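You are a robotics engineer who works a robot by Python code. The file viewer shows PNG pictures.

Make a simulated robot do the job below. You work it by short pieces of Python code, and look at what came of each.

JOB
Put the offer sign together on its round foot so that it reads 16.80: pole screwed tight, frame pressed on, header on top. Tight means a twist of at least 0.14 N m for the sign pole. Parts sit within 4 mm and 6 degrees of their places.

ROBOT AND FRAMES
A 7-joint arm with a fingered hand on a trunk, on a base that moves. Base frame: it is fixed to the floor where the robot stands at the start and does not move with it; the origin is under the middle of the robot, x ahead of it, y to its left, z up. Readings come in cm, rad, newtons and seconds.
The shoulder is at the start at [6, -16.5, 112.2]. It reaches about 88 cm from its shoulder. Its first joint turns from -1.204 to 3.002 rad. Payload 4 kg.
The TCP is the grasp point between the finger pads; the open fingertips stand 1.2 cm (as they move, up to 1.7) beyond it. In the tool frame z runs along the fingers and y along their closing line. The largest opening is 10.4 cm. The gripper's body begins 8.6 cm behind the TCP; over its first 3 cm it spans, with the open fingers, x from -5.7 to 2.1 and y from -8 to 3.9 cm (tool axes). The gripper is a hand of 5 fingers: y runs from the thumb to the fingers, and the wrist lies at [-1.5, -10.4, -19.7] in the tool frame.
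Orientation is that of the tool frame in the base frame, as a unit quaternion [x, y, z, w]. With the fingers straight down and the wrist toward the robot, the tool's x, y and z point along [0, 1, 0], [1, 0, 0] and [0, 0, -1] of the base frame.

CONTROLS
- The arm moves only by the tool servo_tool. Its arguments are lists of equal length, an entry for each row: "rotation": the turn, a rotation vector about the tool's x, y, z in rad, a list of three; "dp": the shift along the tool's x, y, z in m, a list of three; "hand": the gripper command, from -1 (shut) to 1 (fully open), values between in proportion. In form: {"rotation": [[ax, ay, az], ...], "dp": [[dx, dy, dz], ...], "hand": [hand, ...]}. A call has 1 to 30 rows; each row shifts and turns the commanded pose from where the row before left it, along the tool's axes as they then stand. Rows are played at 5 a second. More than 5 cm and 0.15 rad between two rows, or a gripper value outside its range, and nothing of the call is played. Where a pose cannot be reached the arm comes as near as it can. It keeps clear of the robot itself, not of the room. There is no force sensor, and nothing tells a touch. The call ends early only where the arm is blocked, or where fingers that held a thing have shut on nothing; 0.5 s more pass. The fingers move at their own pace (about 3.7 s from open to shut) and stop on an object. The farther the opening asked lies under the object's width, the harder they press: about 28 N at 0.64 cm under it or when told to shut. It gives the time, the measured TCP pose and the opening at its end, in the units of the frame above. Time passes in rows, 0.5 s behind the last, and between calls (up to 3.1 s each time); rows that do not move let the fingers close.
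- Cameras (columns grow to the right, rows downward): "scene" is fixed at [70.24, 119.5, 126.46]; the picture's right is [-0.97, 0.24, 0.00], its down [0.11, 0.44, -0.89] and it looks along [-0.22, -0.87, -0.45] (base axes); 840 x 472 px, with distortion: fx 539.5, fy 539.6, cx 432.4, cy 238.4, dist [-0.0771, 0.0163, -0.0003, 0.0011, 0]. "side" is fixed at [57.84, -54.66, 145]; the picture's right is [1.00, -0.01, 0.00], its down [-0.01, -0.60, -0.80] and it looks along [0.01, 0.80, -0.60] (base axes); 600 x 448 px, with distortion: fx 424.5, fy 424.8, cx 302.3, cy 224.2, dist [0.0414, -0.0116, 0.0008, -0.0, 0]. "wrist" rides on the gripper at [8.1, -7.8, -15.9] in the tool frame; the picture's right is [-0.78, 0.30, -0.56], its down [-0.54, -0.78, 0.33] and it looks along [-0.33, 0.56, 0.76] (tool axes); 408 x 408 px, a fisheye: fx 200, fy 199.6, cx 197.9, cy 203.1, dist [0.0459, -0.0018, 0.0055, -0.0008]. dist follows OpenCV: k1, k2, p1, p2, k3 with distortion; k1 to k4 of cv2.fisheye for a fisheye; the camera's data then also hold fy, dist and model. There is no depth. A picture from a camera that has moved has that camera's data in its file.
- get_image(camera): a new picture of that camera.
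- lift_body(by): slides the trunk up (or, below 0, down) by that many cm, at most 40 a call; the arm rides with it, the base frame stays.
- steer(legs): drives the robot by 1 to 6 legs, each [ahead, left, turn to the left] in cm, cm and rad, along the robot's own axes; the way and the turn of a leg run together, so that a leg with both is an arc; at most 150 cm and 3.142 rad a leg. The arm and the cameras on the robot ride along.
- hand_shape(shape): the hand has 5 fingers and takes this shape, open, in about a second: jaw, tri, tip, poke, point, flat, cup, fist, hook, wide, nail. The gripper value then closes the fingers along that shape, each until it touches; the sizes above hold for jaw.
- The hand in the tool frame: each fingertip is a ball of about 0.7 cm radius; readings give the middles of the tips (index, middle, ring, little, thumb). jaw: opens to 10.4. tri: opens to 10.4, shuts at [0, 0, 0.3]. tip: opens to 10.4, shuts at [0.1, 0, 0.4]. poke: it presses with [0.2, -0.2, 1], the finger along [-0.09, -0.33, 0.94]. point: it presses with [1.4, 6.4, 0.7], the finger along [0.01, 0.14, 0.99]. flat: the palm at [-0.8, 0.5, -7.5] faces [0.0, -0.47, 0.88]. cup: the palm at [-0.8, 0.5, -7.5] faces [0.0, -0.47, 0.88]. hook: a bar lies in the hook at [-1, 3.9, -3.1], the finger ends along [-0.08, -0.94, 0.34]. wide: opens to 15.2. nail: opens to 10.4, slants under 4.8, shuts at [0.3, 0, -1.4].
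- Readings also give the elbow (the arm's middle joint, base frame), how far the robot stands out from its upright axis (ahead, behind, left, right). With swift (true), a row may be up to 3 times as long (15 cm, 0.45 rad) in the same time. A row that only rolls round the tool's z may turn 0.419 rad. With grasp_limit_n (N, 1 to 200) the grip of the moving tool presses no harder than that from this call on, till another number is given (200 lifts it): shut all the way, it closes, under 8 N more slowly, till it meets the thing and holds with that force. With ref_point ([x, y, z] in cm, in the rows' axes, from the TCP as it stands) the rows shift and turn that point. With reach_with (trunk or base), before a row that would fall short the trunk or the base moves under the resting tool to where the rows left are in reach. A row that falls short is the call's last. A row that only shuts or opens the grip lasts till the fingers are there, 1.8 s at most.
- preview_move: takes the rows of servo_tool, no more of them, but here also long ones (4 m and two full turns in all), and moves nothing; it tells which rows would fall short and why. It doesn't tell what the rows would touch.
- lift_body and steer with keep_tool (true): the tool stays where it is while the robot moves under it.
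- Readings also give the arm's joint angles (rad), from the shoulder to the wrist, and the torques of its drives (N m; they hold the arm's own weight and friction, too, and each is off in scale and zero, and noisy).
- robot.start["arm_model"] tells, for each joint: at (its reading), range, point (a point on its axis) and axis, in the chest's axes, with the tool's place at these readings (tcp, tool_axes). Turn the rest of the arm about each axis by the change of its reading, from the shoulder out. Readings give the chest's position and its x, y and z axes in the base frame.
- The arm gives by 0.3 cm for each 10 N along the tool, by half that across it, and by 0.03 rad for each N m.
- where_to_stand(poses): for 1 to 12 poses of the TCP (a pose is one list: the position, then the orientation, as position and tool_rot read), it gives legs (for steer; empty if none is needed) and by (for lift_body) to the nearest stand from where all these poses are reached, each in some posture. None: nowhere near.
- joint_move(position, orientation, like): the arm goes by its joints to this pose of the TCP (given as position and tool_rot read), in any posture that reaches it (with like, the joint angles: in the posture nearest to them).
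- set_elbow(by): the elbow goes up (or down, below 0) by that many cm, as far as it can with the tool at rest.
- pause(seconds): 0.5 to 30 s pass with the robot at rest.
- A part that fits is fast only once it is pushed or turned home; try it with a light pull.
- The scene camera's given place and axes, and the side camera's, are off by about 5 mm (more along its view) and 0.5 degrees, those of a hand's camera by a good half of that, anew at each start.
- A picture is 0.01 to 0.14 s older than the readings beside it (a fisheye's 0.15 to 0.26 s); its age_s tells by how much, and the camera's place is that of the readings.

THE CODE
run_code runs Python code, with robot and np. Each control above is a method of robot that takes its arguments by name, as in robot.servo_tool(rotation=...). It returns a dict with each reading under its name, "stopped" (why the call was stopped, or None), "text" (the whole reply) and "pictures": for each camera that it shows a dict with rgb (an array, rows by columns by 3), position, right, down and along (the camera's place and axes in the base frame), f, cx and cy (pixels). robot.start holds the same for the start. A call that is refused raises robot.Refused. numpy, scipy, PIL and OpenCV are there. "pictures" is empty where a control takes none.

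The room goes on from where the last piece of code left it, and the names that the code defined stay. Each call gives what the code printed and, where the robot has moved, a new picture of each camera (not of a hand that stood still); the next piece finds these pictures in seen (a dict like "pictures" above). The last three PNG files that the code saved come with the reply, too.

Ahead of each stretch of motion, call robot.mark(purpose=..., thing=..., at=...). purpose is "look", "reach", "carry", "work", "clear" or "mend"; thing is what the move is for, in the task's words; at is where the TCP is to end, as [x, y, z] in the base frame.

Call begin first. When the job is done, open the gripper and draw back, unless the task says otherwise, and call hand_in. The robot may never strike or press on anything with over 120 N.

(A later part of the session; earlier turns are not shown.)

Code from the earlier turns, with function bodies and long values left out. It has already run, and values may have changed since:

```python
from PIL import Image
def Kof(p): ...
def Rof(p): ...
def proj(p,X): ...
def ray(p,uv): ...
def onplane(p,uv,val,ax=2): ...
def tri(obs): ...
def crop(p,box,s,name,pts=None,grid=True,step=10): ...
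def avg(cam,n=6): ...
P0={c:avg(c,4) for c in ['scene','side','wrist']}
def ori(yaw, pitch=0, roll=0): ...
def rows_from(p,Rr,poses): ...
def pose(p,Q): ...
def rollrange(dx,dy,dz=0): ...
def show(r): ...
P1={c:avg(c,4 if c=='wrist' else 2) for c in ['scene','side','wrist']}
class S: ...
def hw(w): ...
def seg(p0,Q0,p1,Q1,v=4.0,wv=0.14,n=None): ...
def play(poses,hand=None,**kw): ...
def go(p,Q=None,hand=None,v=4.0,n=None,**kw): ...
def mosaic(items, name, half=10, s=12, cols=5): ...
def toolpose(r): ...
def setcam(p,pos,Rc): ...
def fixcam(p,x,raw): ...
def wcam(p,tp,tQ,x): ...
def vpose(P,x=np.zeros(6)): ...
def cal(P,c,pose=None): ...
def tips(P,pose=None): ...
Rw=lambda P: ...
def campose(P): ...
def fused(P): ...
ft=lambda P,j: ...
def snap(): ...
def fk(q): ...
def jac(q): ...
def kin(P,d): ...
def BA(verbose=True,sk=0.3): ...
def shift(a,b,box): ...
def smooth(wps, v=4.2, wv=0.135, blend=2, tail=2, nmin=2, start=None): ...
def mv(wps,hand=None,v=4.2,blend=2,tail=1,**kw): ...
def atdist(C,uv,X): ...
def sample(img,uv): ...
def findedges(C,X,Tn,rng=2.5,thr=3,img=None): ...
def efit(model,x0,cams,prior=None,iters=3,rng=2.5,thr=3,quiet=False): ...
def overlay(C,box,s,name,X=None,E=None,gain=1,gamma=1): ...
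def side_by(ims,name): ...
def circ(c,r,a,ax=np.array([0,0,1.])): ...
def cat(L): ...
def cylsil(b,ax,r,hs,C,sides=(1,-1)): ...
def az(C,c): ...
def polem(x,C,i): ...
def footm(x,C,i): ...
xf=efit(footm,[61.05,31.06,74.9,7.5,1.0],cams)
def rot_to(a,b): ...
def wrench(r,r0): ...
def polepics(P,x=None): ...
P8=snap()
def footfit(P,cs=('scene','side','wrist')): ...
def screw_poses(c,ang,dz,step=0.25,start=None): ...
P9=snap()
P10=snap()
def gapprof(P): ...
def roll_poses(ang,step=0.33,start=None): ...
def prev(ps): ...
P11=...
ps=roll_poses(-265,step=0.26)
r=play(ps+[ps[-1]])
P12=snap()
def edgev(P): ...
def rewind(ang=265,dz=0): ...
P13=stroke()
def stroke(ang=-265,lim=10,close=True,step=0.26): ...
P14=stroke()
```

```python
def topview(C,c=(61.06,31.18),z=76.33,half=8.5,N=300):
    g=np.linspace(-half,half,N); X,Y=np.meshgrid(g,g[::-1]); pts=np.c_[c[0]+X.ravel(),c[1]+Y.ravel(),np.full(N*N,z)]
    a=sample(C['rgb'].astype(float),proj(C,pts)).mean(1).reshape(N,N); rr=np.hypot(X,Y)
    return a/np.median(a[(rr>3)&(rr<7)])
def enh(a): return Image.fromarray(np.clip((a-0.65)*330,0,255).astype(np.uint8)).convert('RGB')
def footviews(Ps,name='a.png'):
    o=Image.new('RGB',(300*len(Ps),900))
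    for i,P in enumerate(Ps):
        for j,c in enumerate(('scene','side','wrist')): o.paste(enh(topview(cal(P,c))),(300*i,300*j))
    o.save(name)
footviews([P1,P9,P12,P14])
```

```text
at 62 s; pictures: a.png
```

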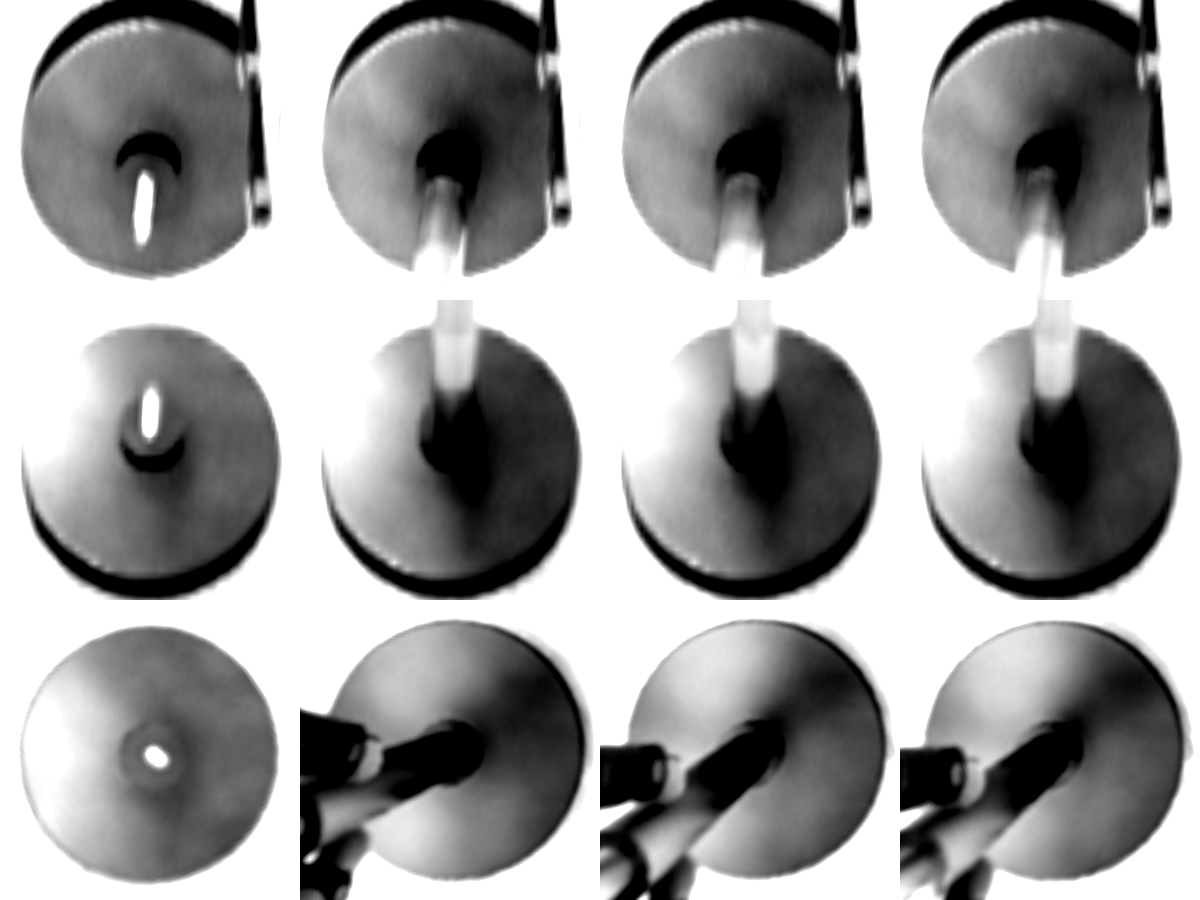

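```python
from scipy.ndimage import gaussian_filter
def polar(C,c=(61.06,31.18),z=76.33):
    a=np.radians(np.arange(0,360,1.)); rr=np.linspace(3.4,6.6,33)
    pts=np.stack([c[0]+np.outer(rr,np.cos(a)),c[1]+np.outer(rr,np.sin(a)),np.full((33,360),z)],-1).reshape(-1,3)
    v=np.log(sample(C['rgb'].astype(float),proj(C,pts)).mean(1)).reshape(33,360)
    m=['nearest','wrap']; v=gaussian_filter(v,(1.5,2),mode=m); v=v-gaussian_filter(v,(0,9),mode=m); v=v-gaussian_filter(v,(0,9),mode=m)
    return np.clip(v,-.02,.02)
def footrot(Pa,Pb):
    out=[]
    for c,sec in(('scene',(70,225)),('side',(130,400)),):
        A=polar(cal(Pa,c));B=polar(cal(Pb,c)); m=np.zeros(360,bool); m[np.arange(*sec)%360]=True; cc=[]
        for s in range(-180,180):
            mm=m&np.roll(m,-s); a=A[:,mm].ravel(); b=np.roll(B,-s,1)[:,mm].ravel(); cc.append(np.corrcoef(a,b)[0,1] if mm.sum()>50 else 0)
        out.append((c,int(np.argmax(cc))-180,round(max(cc),2),round(cc[180],2)))
    print('foot rot',out)
footrot(P1,P14);footrot(P12,P14)
rewind(); P15=stroke(-110); footrot(P14,P15); polepics(P15)
```

```text
foot rot [('scene', -1, np.float64(0.76), np.float64(0.74)), ('side', 1, np.float64(0.72), np.float64(0.7))]
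foot rot [('scene', 0, np.float64(0.83), np.float64(0.83)), ('side', 0, np.float64(0.85), np.float64(0.85))]
t 63.3 pos [60.83, 31.15, 87.32] ypr [-95.04  -0.01  -0.23] w 3.98 stop None
  q [1.81, 0.518, -2.03, 1.801, 1.543, -1.827, 2.885] tau [15.96, -0.87, 7.8, -0.33, -0.19, -0.56, -0.07]
  cmd [61.07 30.77 87.3 ] err [-0.24  0.38  0.02] rot err deg [ 0.01  0.23 -0.04]
  ext F [ 5.53 -2.11 -1.9 ] M [ 0.12 -0.33  0.27] dtau [-0.95 -0.84  0.06  1.3   1.6  -0.46 -0.18]
t 66.9 pos [60.89, 31.08, 87.21] ypr [170.18  -0.35  -0.3 ] w 3.98 stop None
  q [1.566, 0.642, -1.719, 1.379, 2.112, -1.813, -2.204] tau [16.79, 0.29, 8.64, 0.61, 0.66, -0.29, 0.04]
  cmd [61.07 30.77 87.3 ] err [-0.18  0.31 -0.09] rot err deg [0.35 0.29 0.18]
t 70.8 pos [61.11, 31.29, 87.21] ypr [59.98 -0.41  0.23] w 1.6 stop None
  q [1.543, 1.148, -1.7, 1.967, 1.676, -0.799, -0.295] tau [12.55, 2.11, 9.43, 1.86, 0.57, -0.16, 0.04]
  cmd [61.07 30.77 87.3 ] err [ 0.04  0.52 -0.09] rot err deg [ 0.47 -0.01 -0.02]
[[0.94, 1.25, 0.41], [-0.8, 1.45, 0.34], [-2.5, -0.33, -6.59], [-3.69, -0.46, -6.99], [-0.02, -1.98, 0.3]] [12.28, 45.71, 112.32]
  fused [61.04 31.21 87.29] -cmd [-0.03  0.44 -0.01] [ 0.39 -0.09 -0.06]
fit [61.06 31.17  7.46] sig [0.05 0.05 0.04] n [44] med 0.09
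fit [61.07 31.17  7.42] sig [0.04 0.05 0.03] n [48] med 0.05
[1.48 1.28 1.16 1.14 1.09 1.01 0.94 0.87 0.83 0.91 0.86 0.61 0.5  0.32
 0.31 0.62 0.83] 264.6058252427184
foot rot [('scene', 0, np.float64(0.84), np.float64(0.84)), ('side', 0, np.float64(0.77), np.float64(0.77))]
at 71 s; pictures: scene, wrist, side, b.png
```

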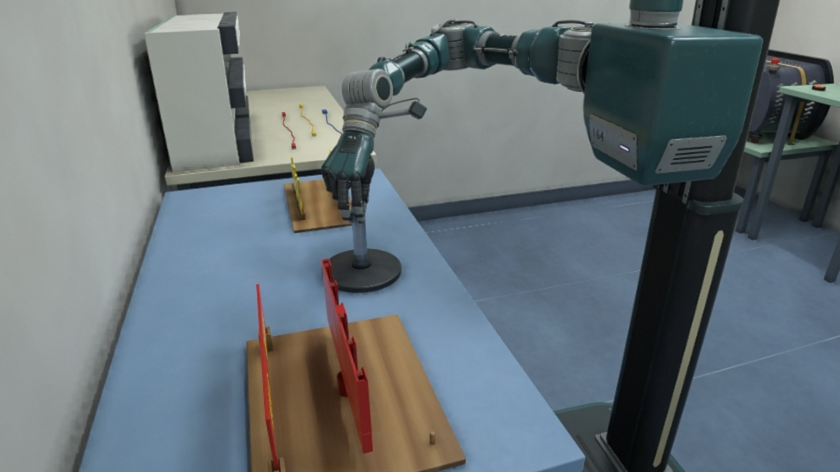

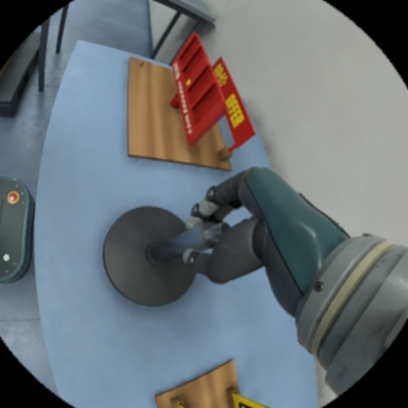

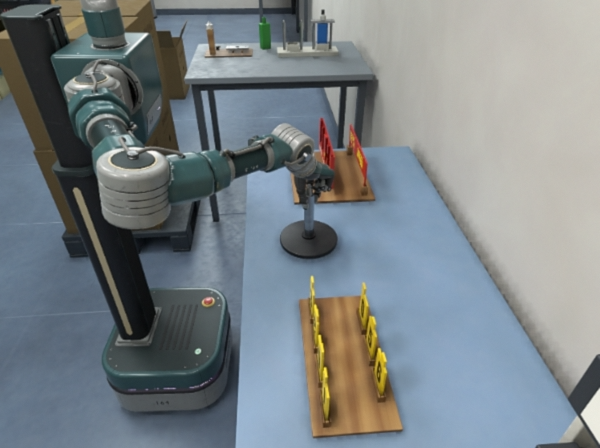

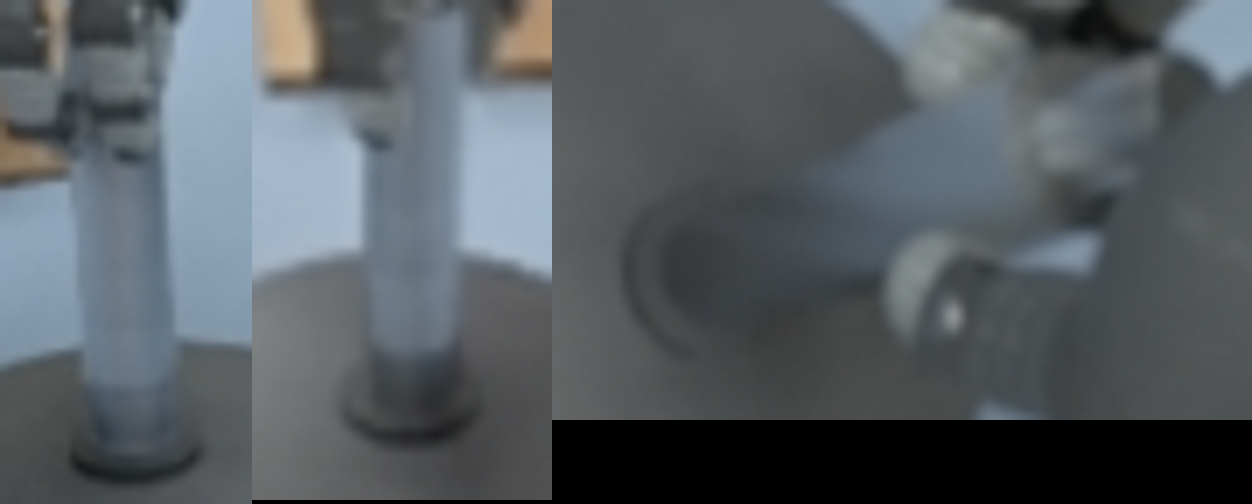

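```python
def footrot(Pa,Pb):
    out=[]
    for c,sec in(('scene',(70,225)),('side',(130,400)),):
        A=polar(cal(Pa,c));B=polar(cal(Pb,c)); m=np.zeros(360,bool); m[np.arange(*sec)%360]=True; cc=[]
        for s in range(-180,180):
            mm=m&np.roll(m,-s); a=A[:,mm].ravel(); b=np.roll(B,-s,1)[:,mm].ravel(); cc.append(np.corrcoef(a,b)[0,1] if mm.sum()>50 else 0)
        out.append((c,int(np.argmax(cc))-180,round(float(max(cc)),2),round(float(cc[180]),2)))
    print('foot rot',out); return out
P16=stroke(-25,lim=28,step=0.15); footrot(P15,P16); wrench(P16['r'],P15['r']); polepics(P16)
```

```text
t 72.3 pos [61.13, 31.24, 87.22] ypr [35.08 -0.26  0.  ] w 1.2 stop None
  q [1.543, 1.166, -1.71, 2.117, 1.187, -0.836, 0.48] tau [11.62, 1.5, 9.41, 1.02, -0.04, -0.13, -0.06]
  cmd [61.07 30.77 87.3 ] err [ 0.06  0.47 -0.08] rot err deg [ 0.15 -0.21  0.08]
[[0.87, 1.24, 0.38], [-1.1, 1.27, 0.46], [-2.5, -0.33, -6.59], [-3.72, -0.56, -7.13], [0.0, -1.65, 0.32]] [12.23, 45.73, 112.32]
  fused [61.11 31.23 87.3 ] -cmd [0.04 0.46 0.  ] [ 0.17 -0.12  0.14]
fit [61.06 31.17  7.47] sig [0.05 0.04 0.04] n [42] med 0.09
fit [61.06 31.18  7.42] sig [0.04 0.05 0.03] n [47] med 0.05
[1.5  1.3  1.17 1.15 1.11 1.04 0.96 0.88 0.84 0.91 0.88 0.58 0.48 0.34
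 0.33 0.62 0.82] 264.60590277777777
foot rot [('scene', 0, 0.75, 0.75), ('side', 0, 0.76, 0.76)]
  ext F [-3.5  -1.57  3.2 ] M [0.3  0.14 0.13] dtau [-0.93 -0.61 -0.02 -0.84 -0.61  0.03 -0.1 ]
at 72 s; pictures: scene, wrist, side, b.png
```

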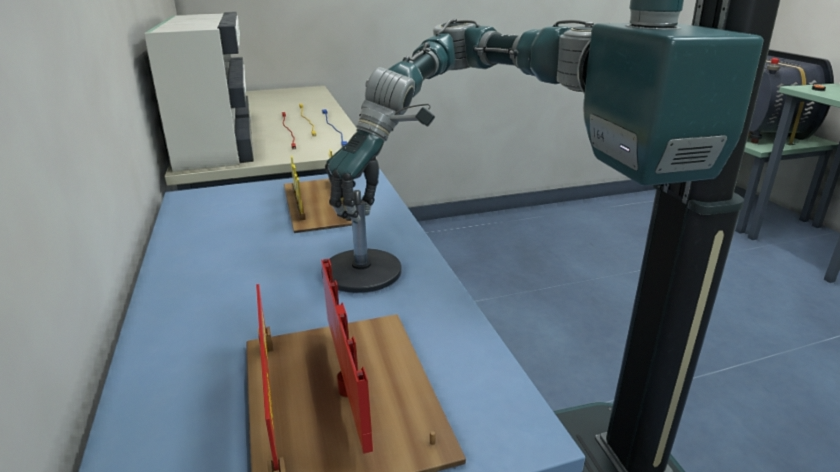

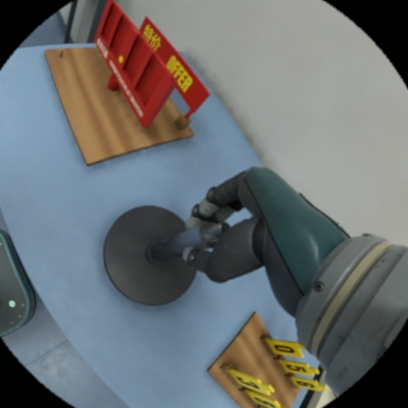

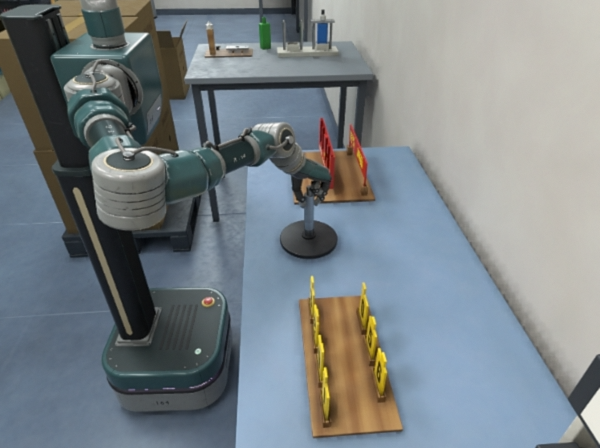

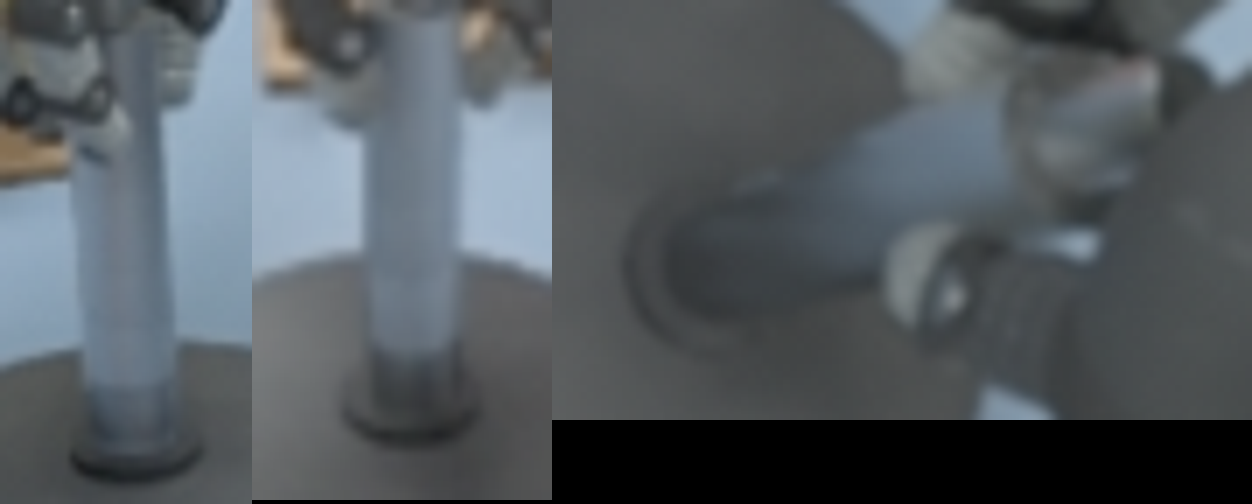

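```python
PS=[P16]
for a in (-43,-43,-43):
    P=stroke(a,lim=28,close=False,step=0.2); o=footrot(P15,P); PS.append(P)
    if abs(o[0][1])>3 or o[0][3]<0.5: break
polepics(P)
```

```text
t 74.0 pos [61.0, 31.11, 87.35] ypr [-8.19 -0.32  0.02] w 0.92 stop None
  q [1.501, 1.012, -1.676, 2.234, 0.78, -1.375, 1.485] tau [12.53, 0.98, 8.43, 1.26, -0.27, -0.33, -0.07]
  cmd [61.07 30.77 87.3 ] err [-0.07  0.34  0.05] rot err deg [-0.02 -0.32 -0.19]
[[1.45, 0.75, 0.32], [-1.0, 1.26, 0.45], [-2.5, -0.33, -6.59], [-3.72, -0.56, -7.13], [0.12, -1.63, 0.22]] [12.29, 45.71, 112.39]
  fused [61.02 31.06 87.33] -cmd [-0.05  0.29  0.03] [-0.07 -0.38 -0.23]
fit [61.06 31.17  7.46] sig [0.05 0.04 0.04] n [42] med 0.07
fit [61.05 31.18  7.43] sig [0.04 0.05 0.03] n [46] med 0.06
[1.65 1.43 1.29 1.26 1.2  1.13 1.05 0.96 0.91 0.99 0.96 0.66 0.53 0.37
 0.35 0.63 0.83] 264.66129032258067
foot rot [('scene', 1, 0.67, 0.67), ('side', -1, 0.73, 0.73)]
t 75.7 pos [61.19, 31.16, 87.34] ypr [-51.1   -0.44   0.21] w 1.0 stop None
  q [1.487, 0.757, -1.646, 2.098, 0.92, -1.888, 2.183] tau [14.08, 2.08, 7.09, 1.61, 0.6, -1.22, -0.21]
  cmd [61.07 30.77 87.3 ] err [0.12 0.39 0.04] rot err deg [-0.21 -0.44 -0.1 ]
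[[1.15, 0.98, 0.45], [-1.0, 1.26, 0.45], [-2.5, -0.33, -6.59], [-3.72, -0.56, -7.13], [0.07, -1.75, 0.22]] [12.29, 45.93, 112.3]
  fused [61.28 31.17 87.39] -cmd [0.21 0.4  0.09] [-0.23 -0.45 -0.08]
fit [61.05 31.17  7.46] sig [0.05 0.04 0.04] n [42] med 0.07
fit [61.05 31.19  7.43] sig [0.04 0.05 0.03] n [46] med 0.05
[1.8  1.57 1.38 1.36 1.3  1.2  1.12 1.03 0.98 1.07 1.04 0.74 0.59 0.41
 0.37 0.64 0.83] 264.71443965517244
foot rot [('scene', -39, 0.6, 0.56), ('side', 0, 0.63, 0.63)]
at 76 s; pictures: scene, wrist, side, b.png
```

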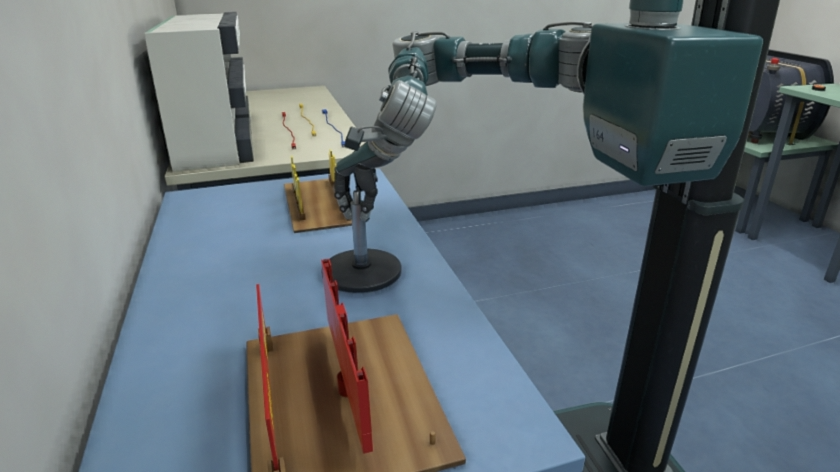

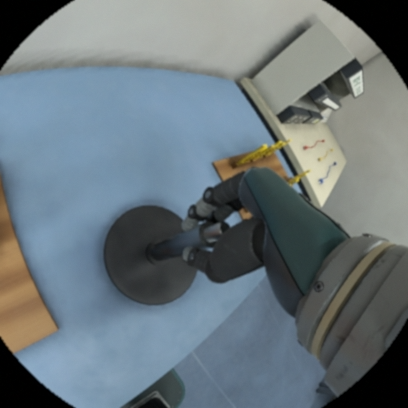

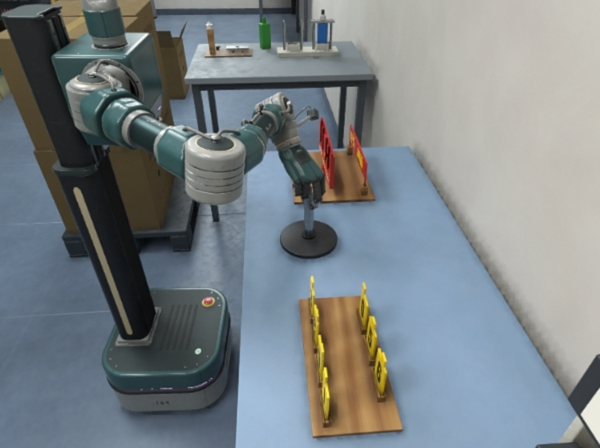

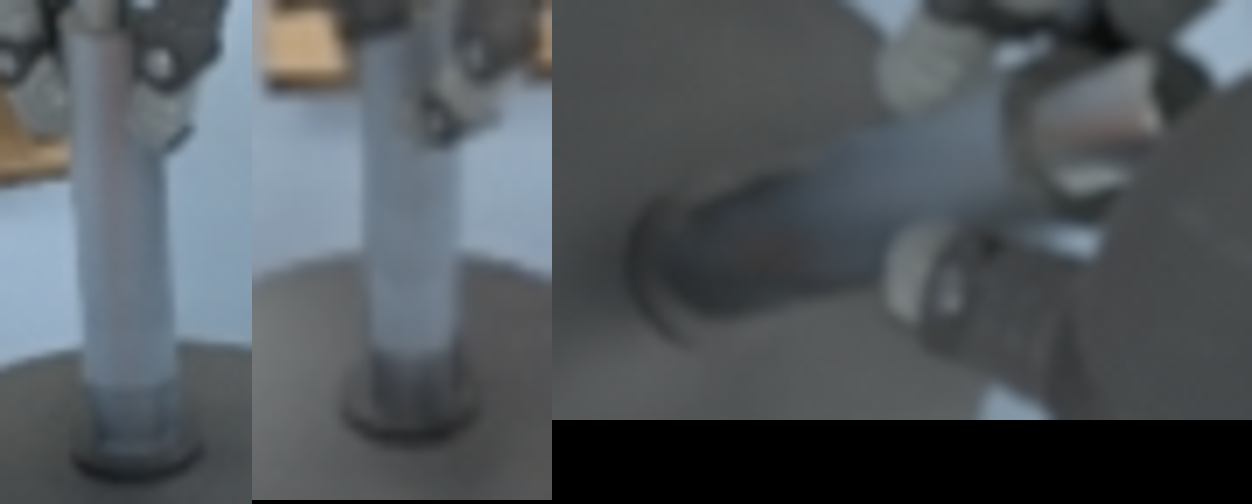

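```python
L=[P1,P14,P15]+PS
rows=[]
for c in('scene','side'):
    for P in L:
        v=polar(cal(P,c)); rows.append(np.clip(128+v*9000,0,255)); rows.append(np.zeros((2,360)))
im=Image.fromarray(np.vstack(rows).astype(np.uint8)); im.resize((1080,im.height*2),Image.BICUBIC).save('a.png')
for a,b in zip(L[:-1],L[1:]): footrot(a,b)
def refl(P):
    a=P['scene']['rgb'][250:260,355:365].mean((1,2)); g=-np.diff(a); g=np.clip(g-0.3*g.max(),0,None); return 250.5+(g*np.arange(9)).sum()/g.sum()
print([round(float(refl(P)),2) for P in [P8,P9,P11,P12,P13,P14,P15]+PS])
side_by([overlay(P['scene'],(348,245,373,272),6,None,gamma=0.7) for P in [P0,P9,P12,P13,P14,P15,PS[1],PS[2]]],'b.png')
```

```text
foot rot [('scene', -1, 0.76, 0.74), ('side', 1, 0.72, 0.7)]
foot rot [('scene', 0, 0.84, 0.84), ('side', 0, 0.77, 0.77)]
foot rot [('scene', 0, 0.75, 0.75), ('side', 0, 0.76, 0.76)]
foot rot [('scene', 0, 0.54, 0.54), ('side', -1, 0.78, 0.77)]
foot rot [('scene', -4, 0.55, 0.41), ('side', 0, 0.72, 0.72)]
[254.99, 254.83, 254.08, 254.96, 255.15, 255.13, 254.93, 254.91, 254.97, 255.06]
at 76 s; pictures: a.png, b.png
```

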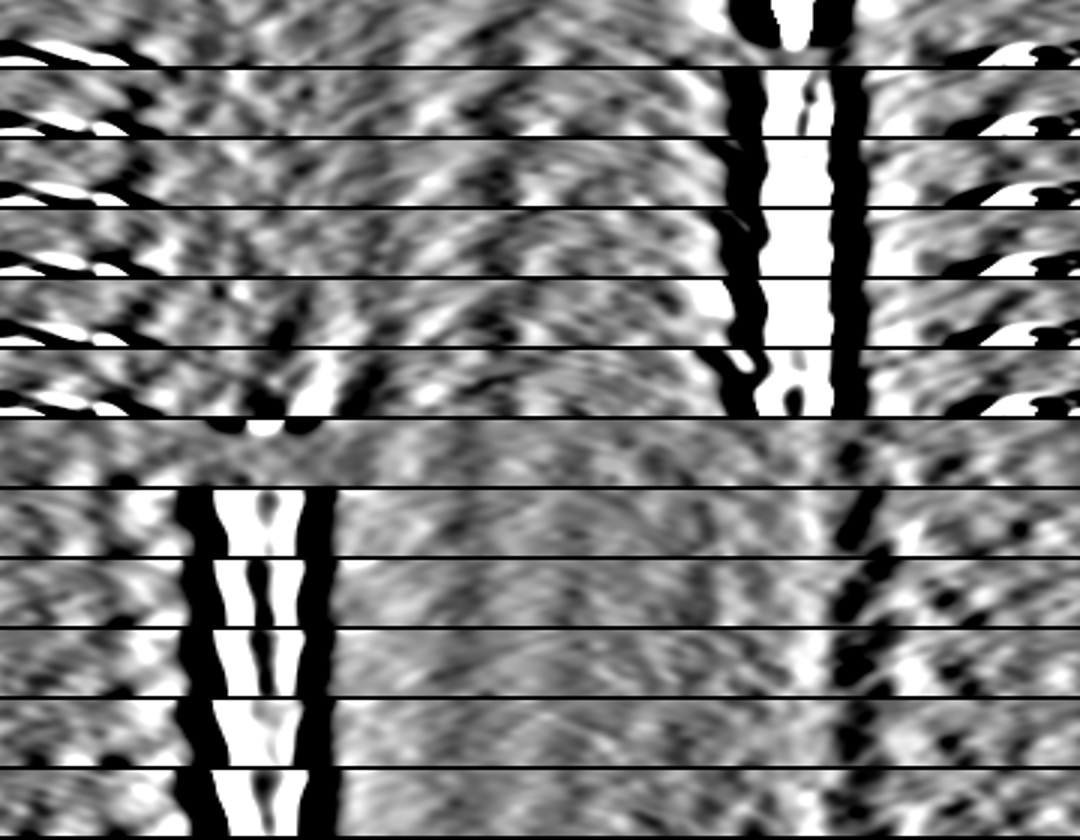

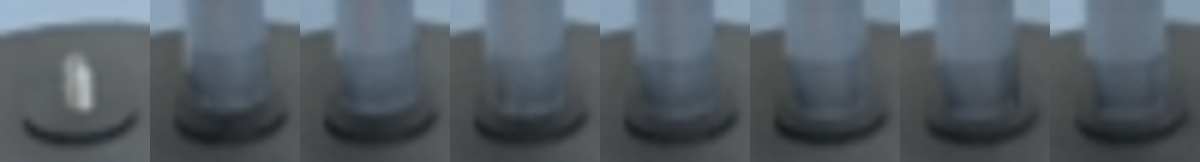

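```python
P17=stroke(-44,lim=28,close=False,step=0.2); footrot(P14,P17); wrench(P17['r'],P14['r'])
side_by([overlay(P['wrist'],(175,205,235,270),6,None,gamma=0.7) for P in [P12,P14,P17]],'b.png')
def poletop(P):
    C=cal(P,'wrist')
    x=efit(lambda x,C,i:footm(np.r_[x[:3],7.44,xf[4]],C,i),xf[:3],[C],quiet=True)
    m=lambda y,C,i:circ(np.array([x[0],x[1],y[0]]),1.2,az(C,x)+np.linspace(-.5,.5,9))
    y=efit(m,[89.4],[C],quiet=True,thr=1); return x,y-x[2]
for P in (P12,P14,P17): print(poletop(P))
```

```text
t 77.4 pos [61.08, 30.95, 87.25] ypr [-95.5   -0.11   0.12] w 1.29 stop None
  q [1.576, 0.579, -1.74, 1.794, 1.363, -2.035, 2.868] tau [15.38, -1.93, 9.36, 1.67, 1.18, -0.42, -0.2]
  cmd [61.07 30.77 87.3 ] err [ 0.01  0.18 -0.05] rot err deg [-0.12 -0.11 -0.5 ]
[[0.15, 1.38, 0.46], [-0.98, 1.08, 0.4], [-2.5, -0.33, -6.59], [-3.72, -0.56, -7.13], [0.06, -1.84, 0.29]] [12.24, 45.68, 112.62]
  fused [61.18 30.92 87.27] -cmd [ 0.11  0.15 -0.03] [-0.09 -0.15 -0.55]
fit [61.05 31.17  7.46] sig [0.05 0.04 0.04] n [42] med 0.08
fit [61.05 31.18  7.42] sig [0.04 0.05 0.03] n [47] med 0.04
[1.78 1.62 1.42 1.38 1.3  1.2  1.11 1.02 0.96 0.98 1.   0.7  0.54 0.41
 0.42 0.66 0.83] 264.7456140350877
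foot rot [('scene', 0, 0.82, 0.82), ('side', -1, 0.84, 0.83)]
  ext F [ 0.19 -1.39 -1.37] M [-0.37  0.38 -0.18] dtau [ 0.37 -0.22  1.5   0.7  -0.23  0.6   0.05]
(array([61.33, 31.18, 75.3 ]), array([14.36]))
(array([61.22, 31.1 , 75.35]), array([14.2]))
(array([61.29, 31.17, 75.29]), array([14.11]))
at 77 s; pictures: scene, wrist, side, b.png
```

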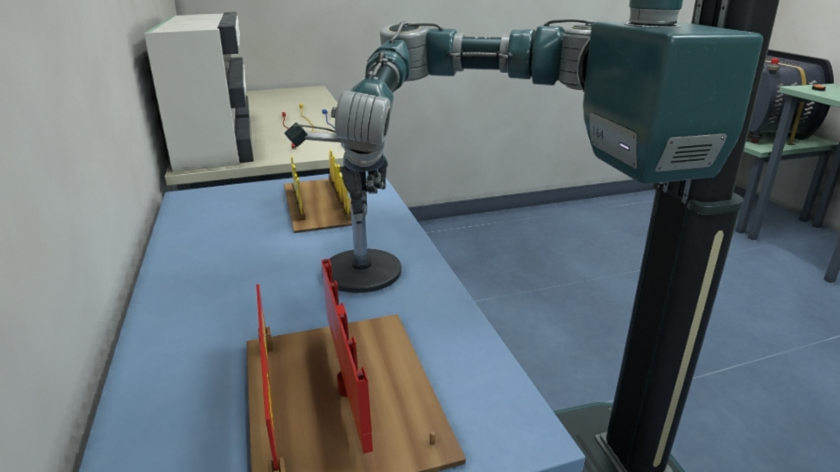

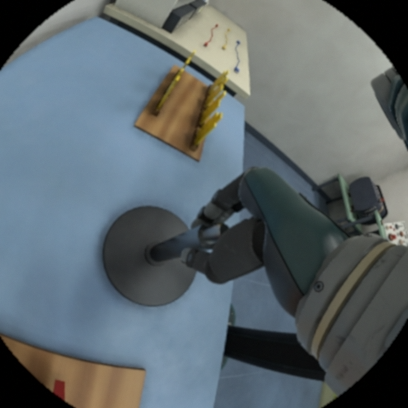

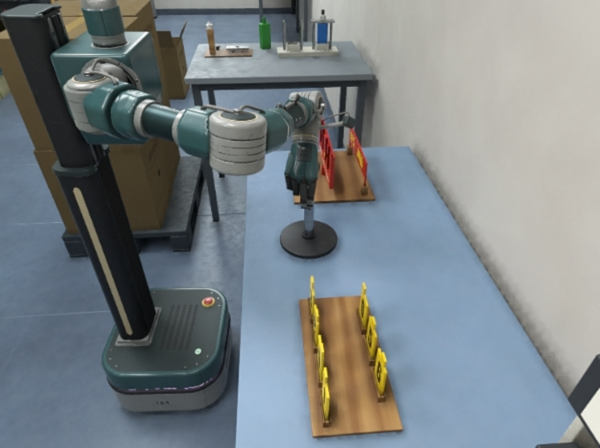

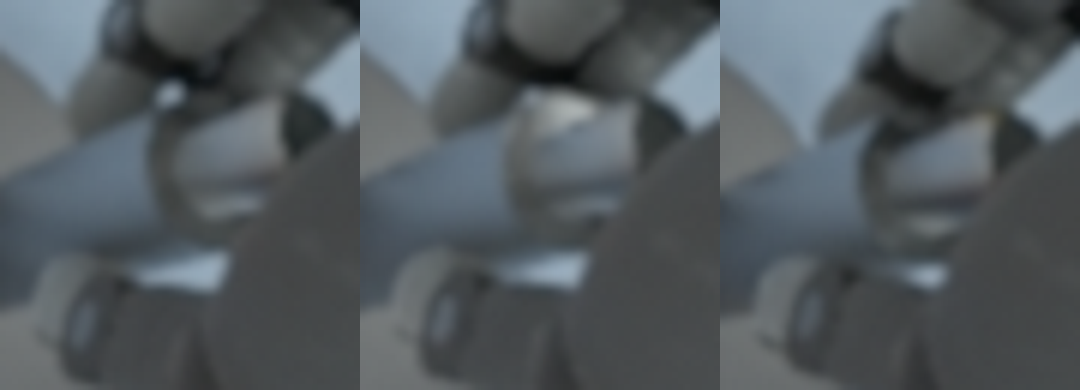

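```python
rewind(ang=225)
PS2=[]
for i,a in enumerate((-70,-40,-40,-40,-35)):
    P=stroke(a,lim=20,close=(i==0),step=0.22); o=footrot(P15,P); PS2.append(P)
    if o[1][3]<0.5 or abs(o[1][1])>3: break
def strips(L):
    rows=[]
    for c in('scene','side'):
        for P in L:
            v=polar(cal(P,c)); rows.append(np.clip(128+v*9000,0,255)); rows.append(np.zeros((2,360)))
    im=Image.fromarray(np.vstack(rows).astype(np.uint8)); im.resize((1080,int(im.height*1.5)),Image.BICUBIC).save('a.png')
strips([P15,P17]+PS2)
```

```text
t 79.1 pos [60.96, 31.08, 87.27] ypr [-95.16  -0.01  -0.11] w 3.97 stop None
  q [1.585, 0.578, -1.761, 1.796, 1.372, -2.016, 2.866] tau [16.16, 0.51, 8.32, 0.41, -0.14, -0.55, -0.06]
  cmd [61.07 30.77 87.3 ] err [-0.11  0.31 -0.03] rot err deg [ 0.    0.11 -0.16]
  ext F [ 4.15 -5.58 -2.19] M [ 0.22 -0.26  0.27] dtau [-0.78 -2.44  1.04  1.26  1.32  0.13 -0.14]
t 82.2 pos [60.94, 31.12, 87.4] ypr [130.13  -0.22  -0.08] w 3.97 stop None
  q [1.534, 0.829, -1.674, 1.494, 2.204, -1.478, -1.67] tau [16.14, 0.57, 8.87, 0.53, 0.89, -0.09, -0.01]
  cmd [61.07 30.77 87.3 ] err [-0.13  0.35  0.1 ] rot err deg [0.22 0.08 0.13]
t 85.6 pos [60.94, 31.23, 87.24] ypr [60.2  -0.19  0.17] w 1.51 stop None
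  q [1.627, 1.138, -1.815, 1.963, 1.707, -0.752, -0.311] tau [12.76, 1.42, 9.51, 0.42, 0.06, 0.09, -0.04]
  cmd [61.07 30.77 87.3 ] err [-0.13  0.46 -0.06] rot err deg [0.25 0.05 0.2 ]
[[0.87, 1.31, 0.38], [-0.96, 1.37, 0.41], [-2.46, -0.55, -6.51], [-3.74, -0.5, -7.1], [-0.11, -1.66, 0.19]] [12.09, 45.71, 112.76]
  fused [60.93 31.25 87.32] -cmd [-0.14  0.48  0.02] [0.26 0.07 0.16]
fit [61.05 31.17  7.46] sig [0.05 0.04 0.04] n [43] med 0.09
fit [61.06 31.17  7.43] sig [0.04 0.05 0.03] n [48] med 0.06
[1.5  1.38 1.19 1.14 1.09 1.02 0.95 0.88 0.82 0.82 0.83 0.63 0.45 0.3
 0.32 0.62 0.84] 264.8158536585366
foot rot [('scene', 0, 0.85, 0.85), ('side', 0, 0.76, 0.76)]
t 87.1 pos [61.04, 31.2, 87.31] ypr [19.79 -0.5   0.49] w 1.45 stop None
  q [1.637, 1.131, -1.841, 2.185, 0.948, -0.929, 0.946] tau [11.17, 0.59, 8.67, 1.3, -0.25, -0.34, -0.11]
  cmd [61.07 30.77 87.3 ] err [-0.03  0.43  0.01] rot err deg [ 0.63 -0.3  -0.21]
[[0.87, 1.41, 0.38], [-0.96, 1.37, 0.41], [-2.52, -0.37, -6.57], [-3.74, -0.5, -7.1], [0.25, -1.73, 0.34]] [12.2, 45.73, 112.6]
  fused [61.03 31.15 87.33] -cmd [-0.04  0.38  0.03] [ 0.61 -0.24 -0.18]
fit [61.06 31.17  7.47] sig [0.05 0.05 0.04] n [42] med 0.09
fit [61.05 31.18  7.43] sig [0.04 0.05 0.03] n [47] med 0.05
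[1.55 1.43 1.24 1.18 1.13 1.05 0.98 0.91 0.85 0.85 0.86 0.66 0.45 0.31
 0.33 0.62 0.83] 264.8921319796954
foot rot [('scene', 0, 0.71, 0.71), ('side', -1, 0.73, 0.72)]
t 88.7 pos [61.14, 31.27, 87.32] ypr [-20.2   -0.26   0.38] w 1.48 stop None
  q [1.592, 0.925, -1.799, 2.213, 0.798, -1.478, 1.749] tau [11.34, 0.94, 6.68, 1.7, 0.19, -0.85, -0.18]
  cmd [61.07 30.77 87.3 ] err [0.07 0.5  0.02] rot err deg [ 0.26 -0.38 -0.2 ]
[[0.87, 1.41, 0.38], [-0.96, 1.37, 0.41], [-2.52, -0.37, -6.57], [-3.74, -0.5, -7.1], [0.0, -1.67, 0.33]] [12.14, 45.82, 112.89]
  fused [61.2  31.24 87.32] -cmd [0.13 0.47 0.02] [ 0.29 -0.33 -0.18]
fit [61.05 31.17  7.46] sig [0.05 0.05 0.04] n [43] med 0.08
fit [61.04 31.19  7.43] sig [0.04 0.05 0.03] n [46] med 0.06
[1.71 1.59 1.35 1.29 1.24 1.15 1.07 0.98 0.91 0.9  0.93 0.74 0.53 0.36
 0.35 0.63 0.81] 264.94006309148267
foot rot [('scene', -83, 0.54, 0.5), ('side', 0, 0.75, 0.75)]
t 90.6 pos [61.24, 31.05, 87.27] ypr [-60.21  -0.51   0.58] w 1.41 stop None
  q [1.632, 0.696, -1.822, 2.044, 1.066, -1.847, 2.393] tau [13.68, -1.09, 8.74, 1.99, 1.47, -0.3, -0.12]
  cmd [61.07 30.77 87.3 ] err [ 0.17  0.28 -0.03] rot err deg [-0.15 -0.75 -0.2 ]
[[0.87, 1.21, 0.39], [-0.59, 1.61, 0.4], [-2.52, -0.37, -6.57], [-3.74, -0.5, -7.1], [-0.55, -1.75, 0.2]] [12.3, 45.71, 112.72]
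  fused [61.28 31.   87.36] -cmd [0.21 0.23 0.06] [-0.14 -0.73 -0.17]
fit [60.96 30.85  7.46] sig [0.06 0.05 0.04] n [40] med 0.06
fit [60.97 30.85  7.42] sig [0.04 0.04 0.03] n [48] med 0.04
[1.82 1.54 1.44 1.38 1.29 1.19 1.07 0.95 0.91 0.98 0.89 0.74 0.46 0.35
 0.6  0.87 0.89] 265.0653206650831
foot rot [('scene', -1, 0.64, 0.63), ('side', -4, 0.63, 0.42)]
at 91 s; pictures: scene, wrist, side, a.png
```

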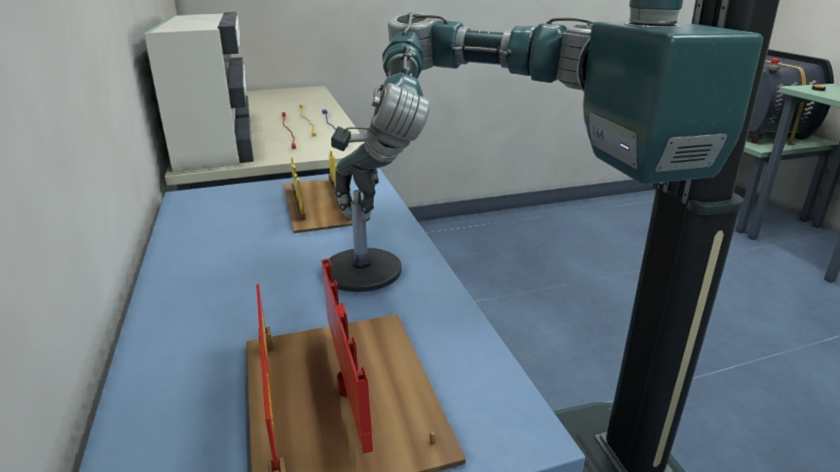

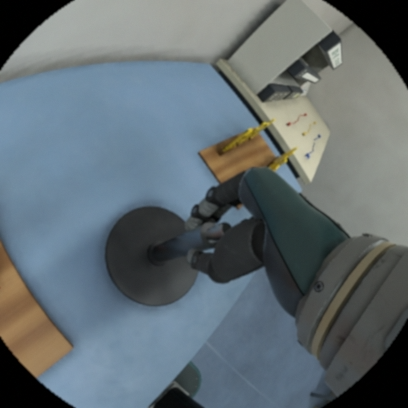

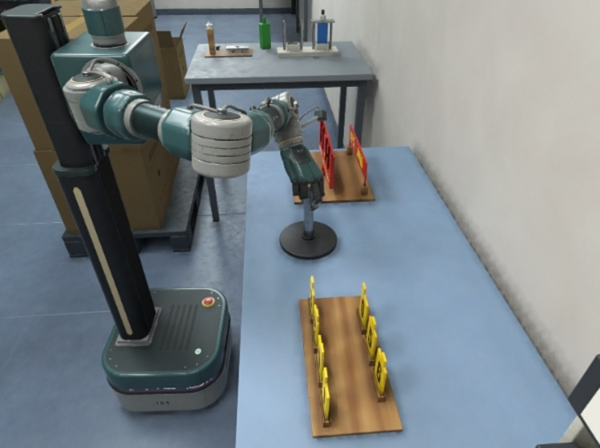

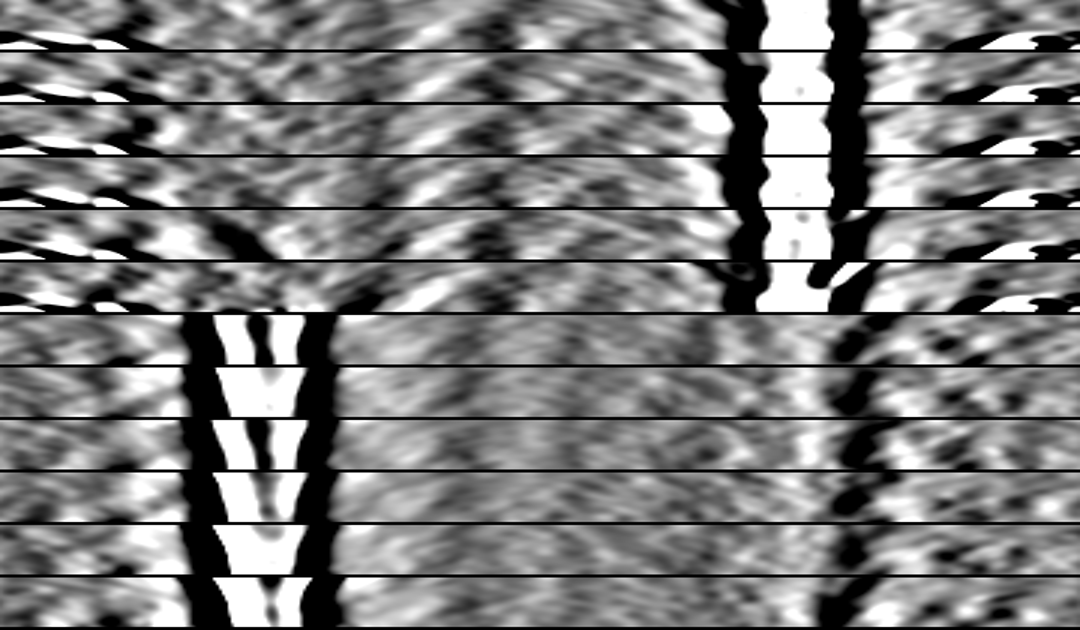

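```python
p=S.p+[0,0,-0.3]
ps=[(p,S.R)]*2+roll_poses(-16,step=0.08,start=(p,S.R))
r=play(ps+[ps[-1]],hand=-1,grasp_limit_n=26); print(r['fingertips'])
P18=snap(); footfit(P18,('scene','side')); wrench(r,PS2[-1]['r'])
def fc(P): return np.mean([efit(lambda x,C,i:footm(np.r_[x[:2],xf[2],x[2],xf[4]],C,i),xf[[0,1,3]],[cal(P,c)],quiet=True,rng=4) for c in('scene','side')],0)[:2]
def strips(L):
    rows=[];cs=[fc(P) for P in L]; print(cs)
    for c in('scene','side','wrist'):
        for P,cc in zip(L,cs):
            v=polar(cal(P,c),cc); rows.append(np.clip(128+v*9000,0,255)); rows.append(np.zeros((2,360)))
    im=Image.fromarray(np.vstack(rows).astype(np.uint8)); im.resize((1080,int(im.height*2)),Image.BICUBIC).save('a.png')
for c in('scene','side'): P18[c]=avg(c,8)
strips([P17,PS2[-2],PS2[-1],P18])
```

```text
t 92.7 pos [61.03, 31.14, 87.22] ypr [-75.52  -0.17   0.44] w 1.25 stop None
  q [1.717, 0.609, -1.92, 1.939, 1.271, -1.85, 2.637] tau [13.3, -0.95, 7.09, 0.14, 0.45, -0.28, 0.08]
  cmd [61.07 30.77 87.  ] err [-0.04  0.37  0.22] rot err deg [-0.06 -0.47  0.48]
[[1.11, 1.51, 0.47], [-1.5, 1.13, 0.25], [-2.52, -0.37, -6.57], [-3.74, -0.5, -7.1], [-0.24, -1.4, 0.14]]
  fused [61.06 31.13 87.3 ] -cmd [-0.01  0.36  0.3 ] [-0.03 -0.43  0.48]
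fit [60.96 30.85  7.47] sig [0.06 0.05 0.04] n [40] med 0.07
fit [60.97 30.85  7.42] sig [0.04 0.05 0.03] n [47] med 0.05
  ext F [-5.75  1.64  5.29] M [0.46 0.02 0.11] dtau [-0.38  0.14 -1.65 -1.85 -1.02  0.02  0.2 ]
[array([61.05, 31.17]), array([61.04, 31.18]), array([60.97, 30.85]), array([60.97, 30.85])]
at 93 s; pictures: scene, wrist, side, a.png
```

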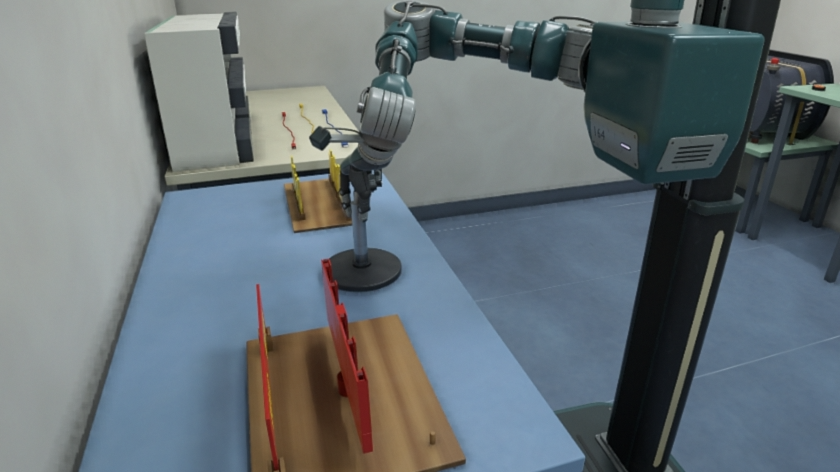

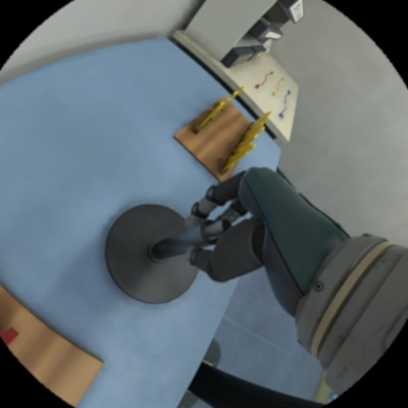

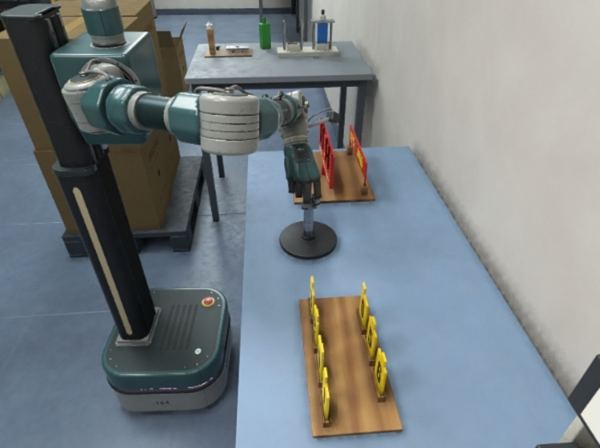

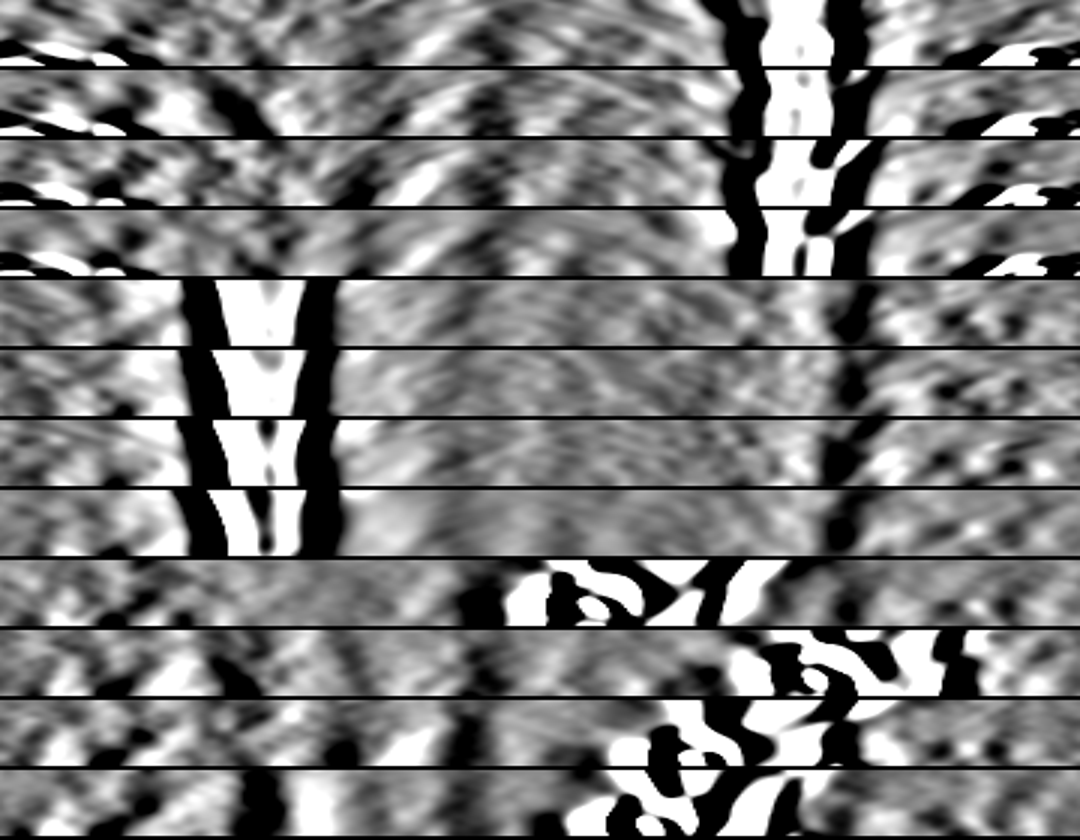

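```python
ps=roll_poses(-19,step=0.08)
r=play(ps+[ps[-1]],hand=-1); print(r['fingertips'])
P19=snap(); footfit(P19,('scene','side')); wrench(r,P17['r']); wrench(r,P14['r'])
for c in('scene','side'): P19[c]=avg(c,8)
strips([P17,PS2[-1],P18,P19])
```

```text
t 94.3 pos [60.84, 30.97, 87.12] ypr [-94.81  -0.46  -0.1 ] w 1.21 stop None
  q [1.78, 0.522, -2.014, 1.796, 1.515, -1.841, 2.885] tau [15.09, -3.0, 9.32, -0.89, -0.59, 0.75, 0.26]
  cmd [61.07 30.77 87.  ] err [-0.23  0.2   0.12] rot err deg [-0.45  0.13  0.19]
[[1.11, 1.51, 0.47], [-0.8, 1.25, 0.47], [-2.52, -0.37, -6.57], [-3.74, -0.5, -7.1], [-0.31, -1.49, 0.17]]
  fused [60.89 30.93 87.17] -cmd [-0.18  0.16  0.17] [-0.42  0.1   0.16]
fit [60.97 30.86  7.47] sig [0.06 0.05 0.04] n [39] med 0.07
fit [60.98 30.85  7.42] sig [0.04 0.05 0.03] n [47] med 0.06
  ext F [-9.99 -2.13  6.11] M [ 0.54 -0.04  0.25] dtau [-0.29 -1.07 -0.04 -2.56 -1.77  1.17  0.46]
  ext F [-9.39 -3.99  5.01] M [0.27 0.4  0.04] dtau [ 0.08 -1.29  1.46 -1.86 -2.    1.77  0.51]
[array([61.05, 31.17]), array([60.97, 30.85]), array([60.97, 30.85]), array([60.97, 30.85])]
at 94 s; pictures: scene, wrist, side, a.png
```

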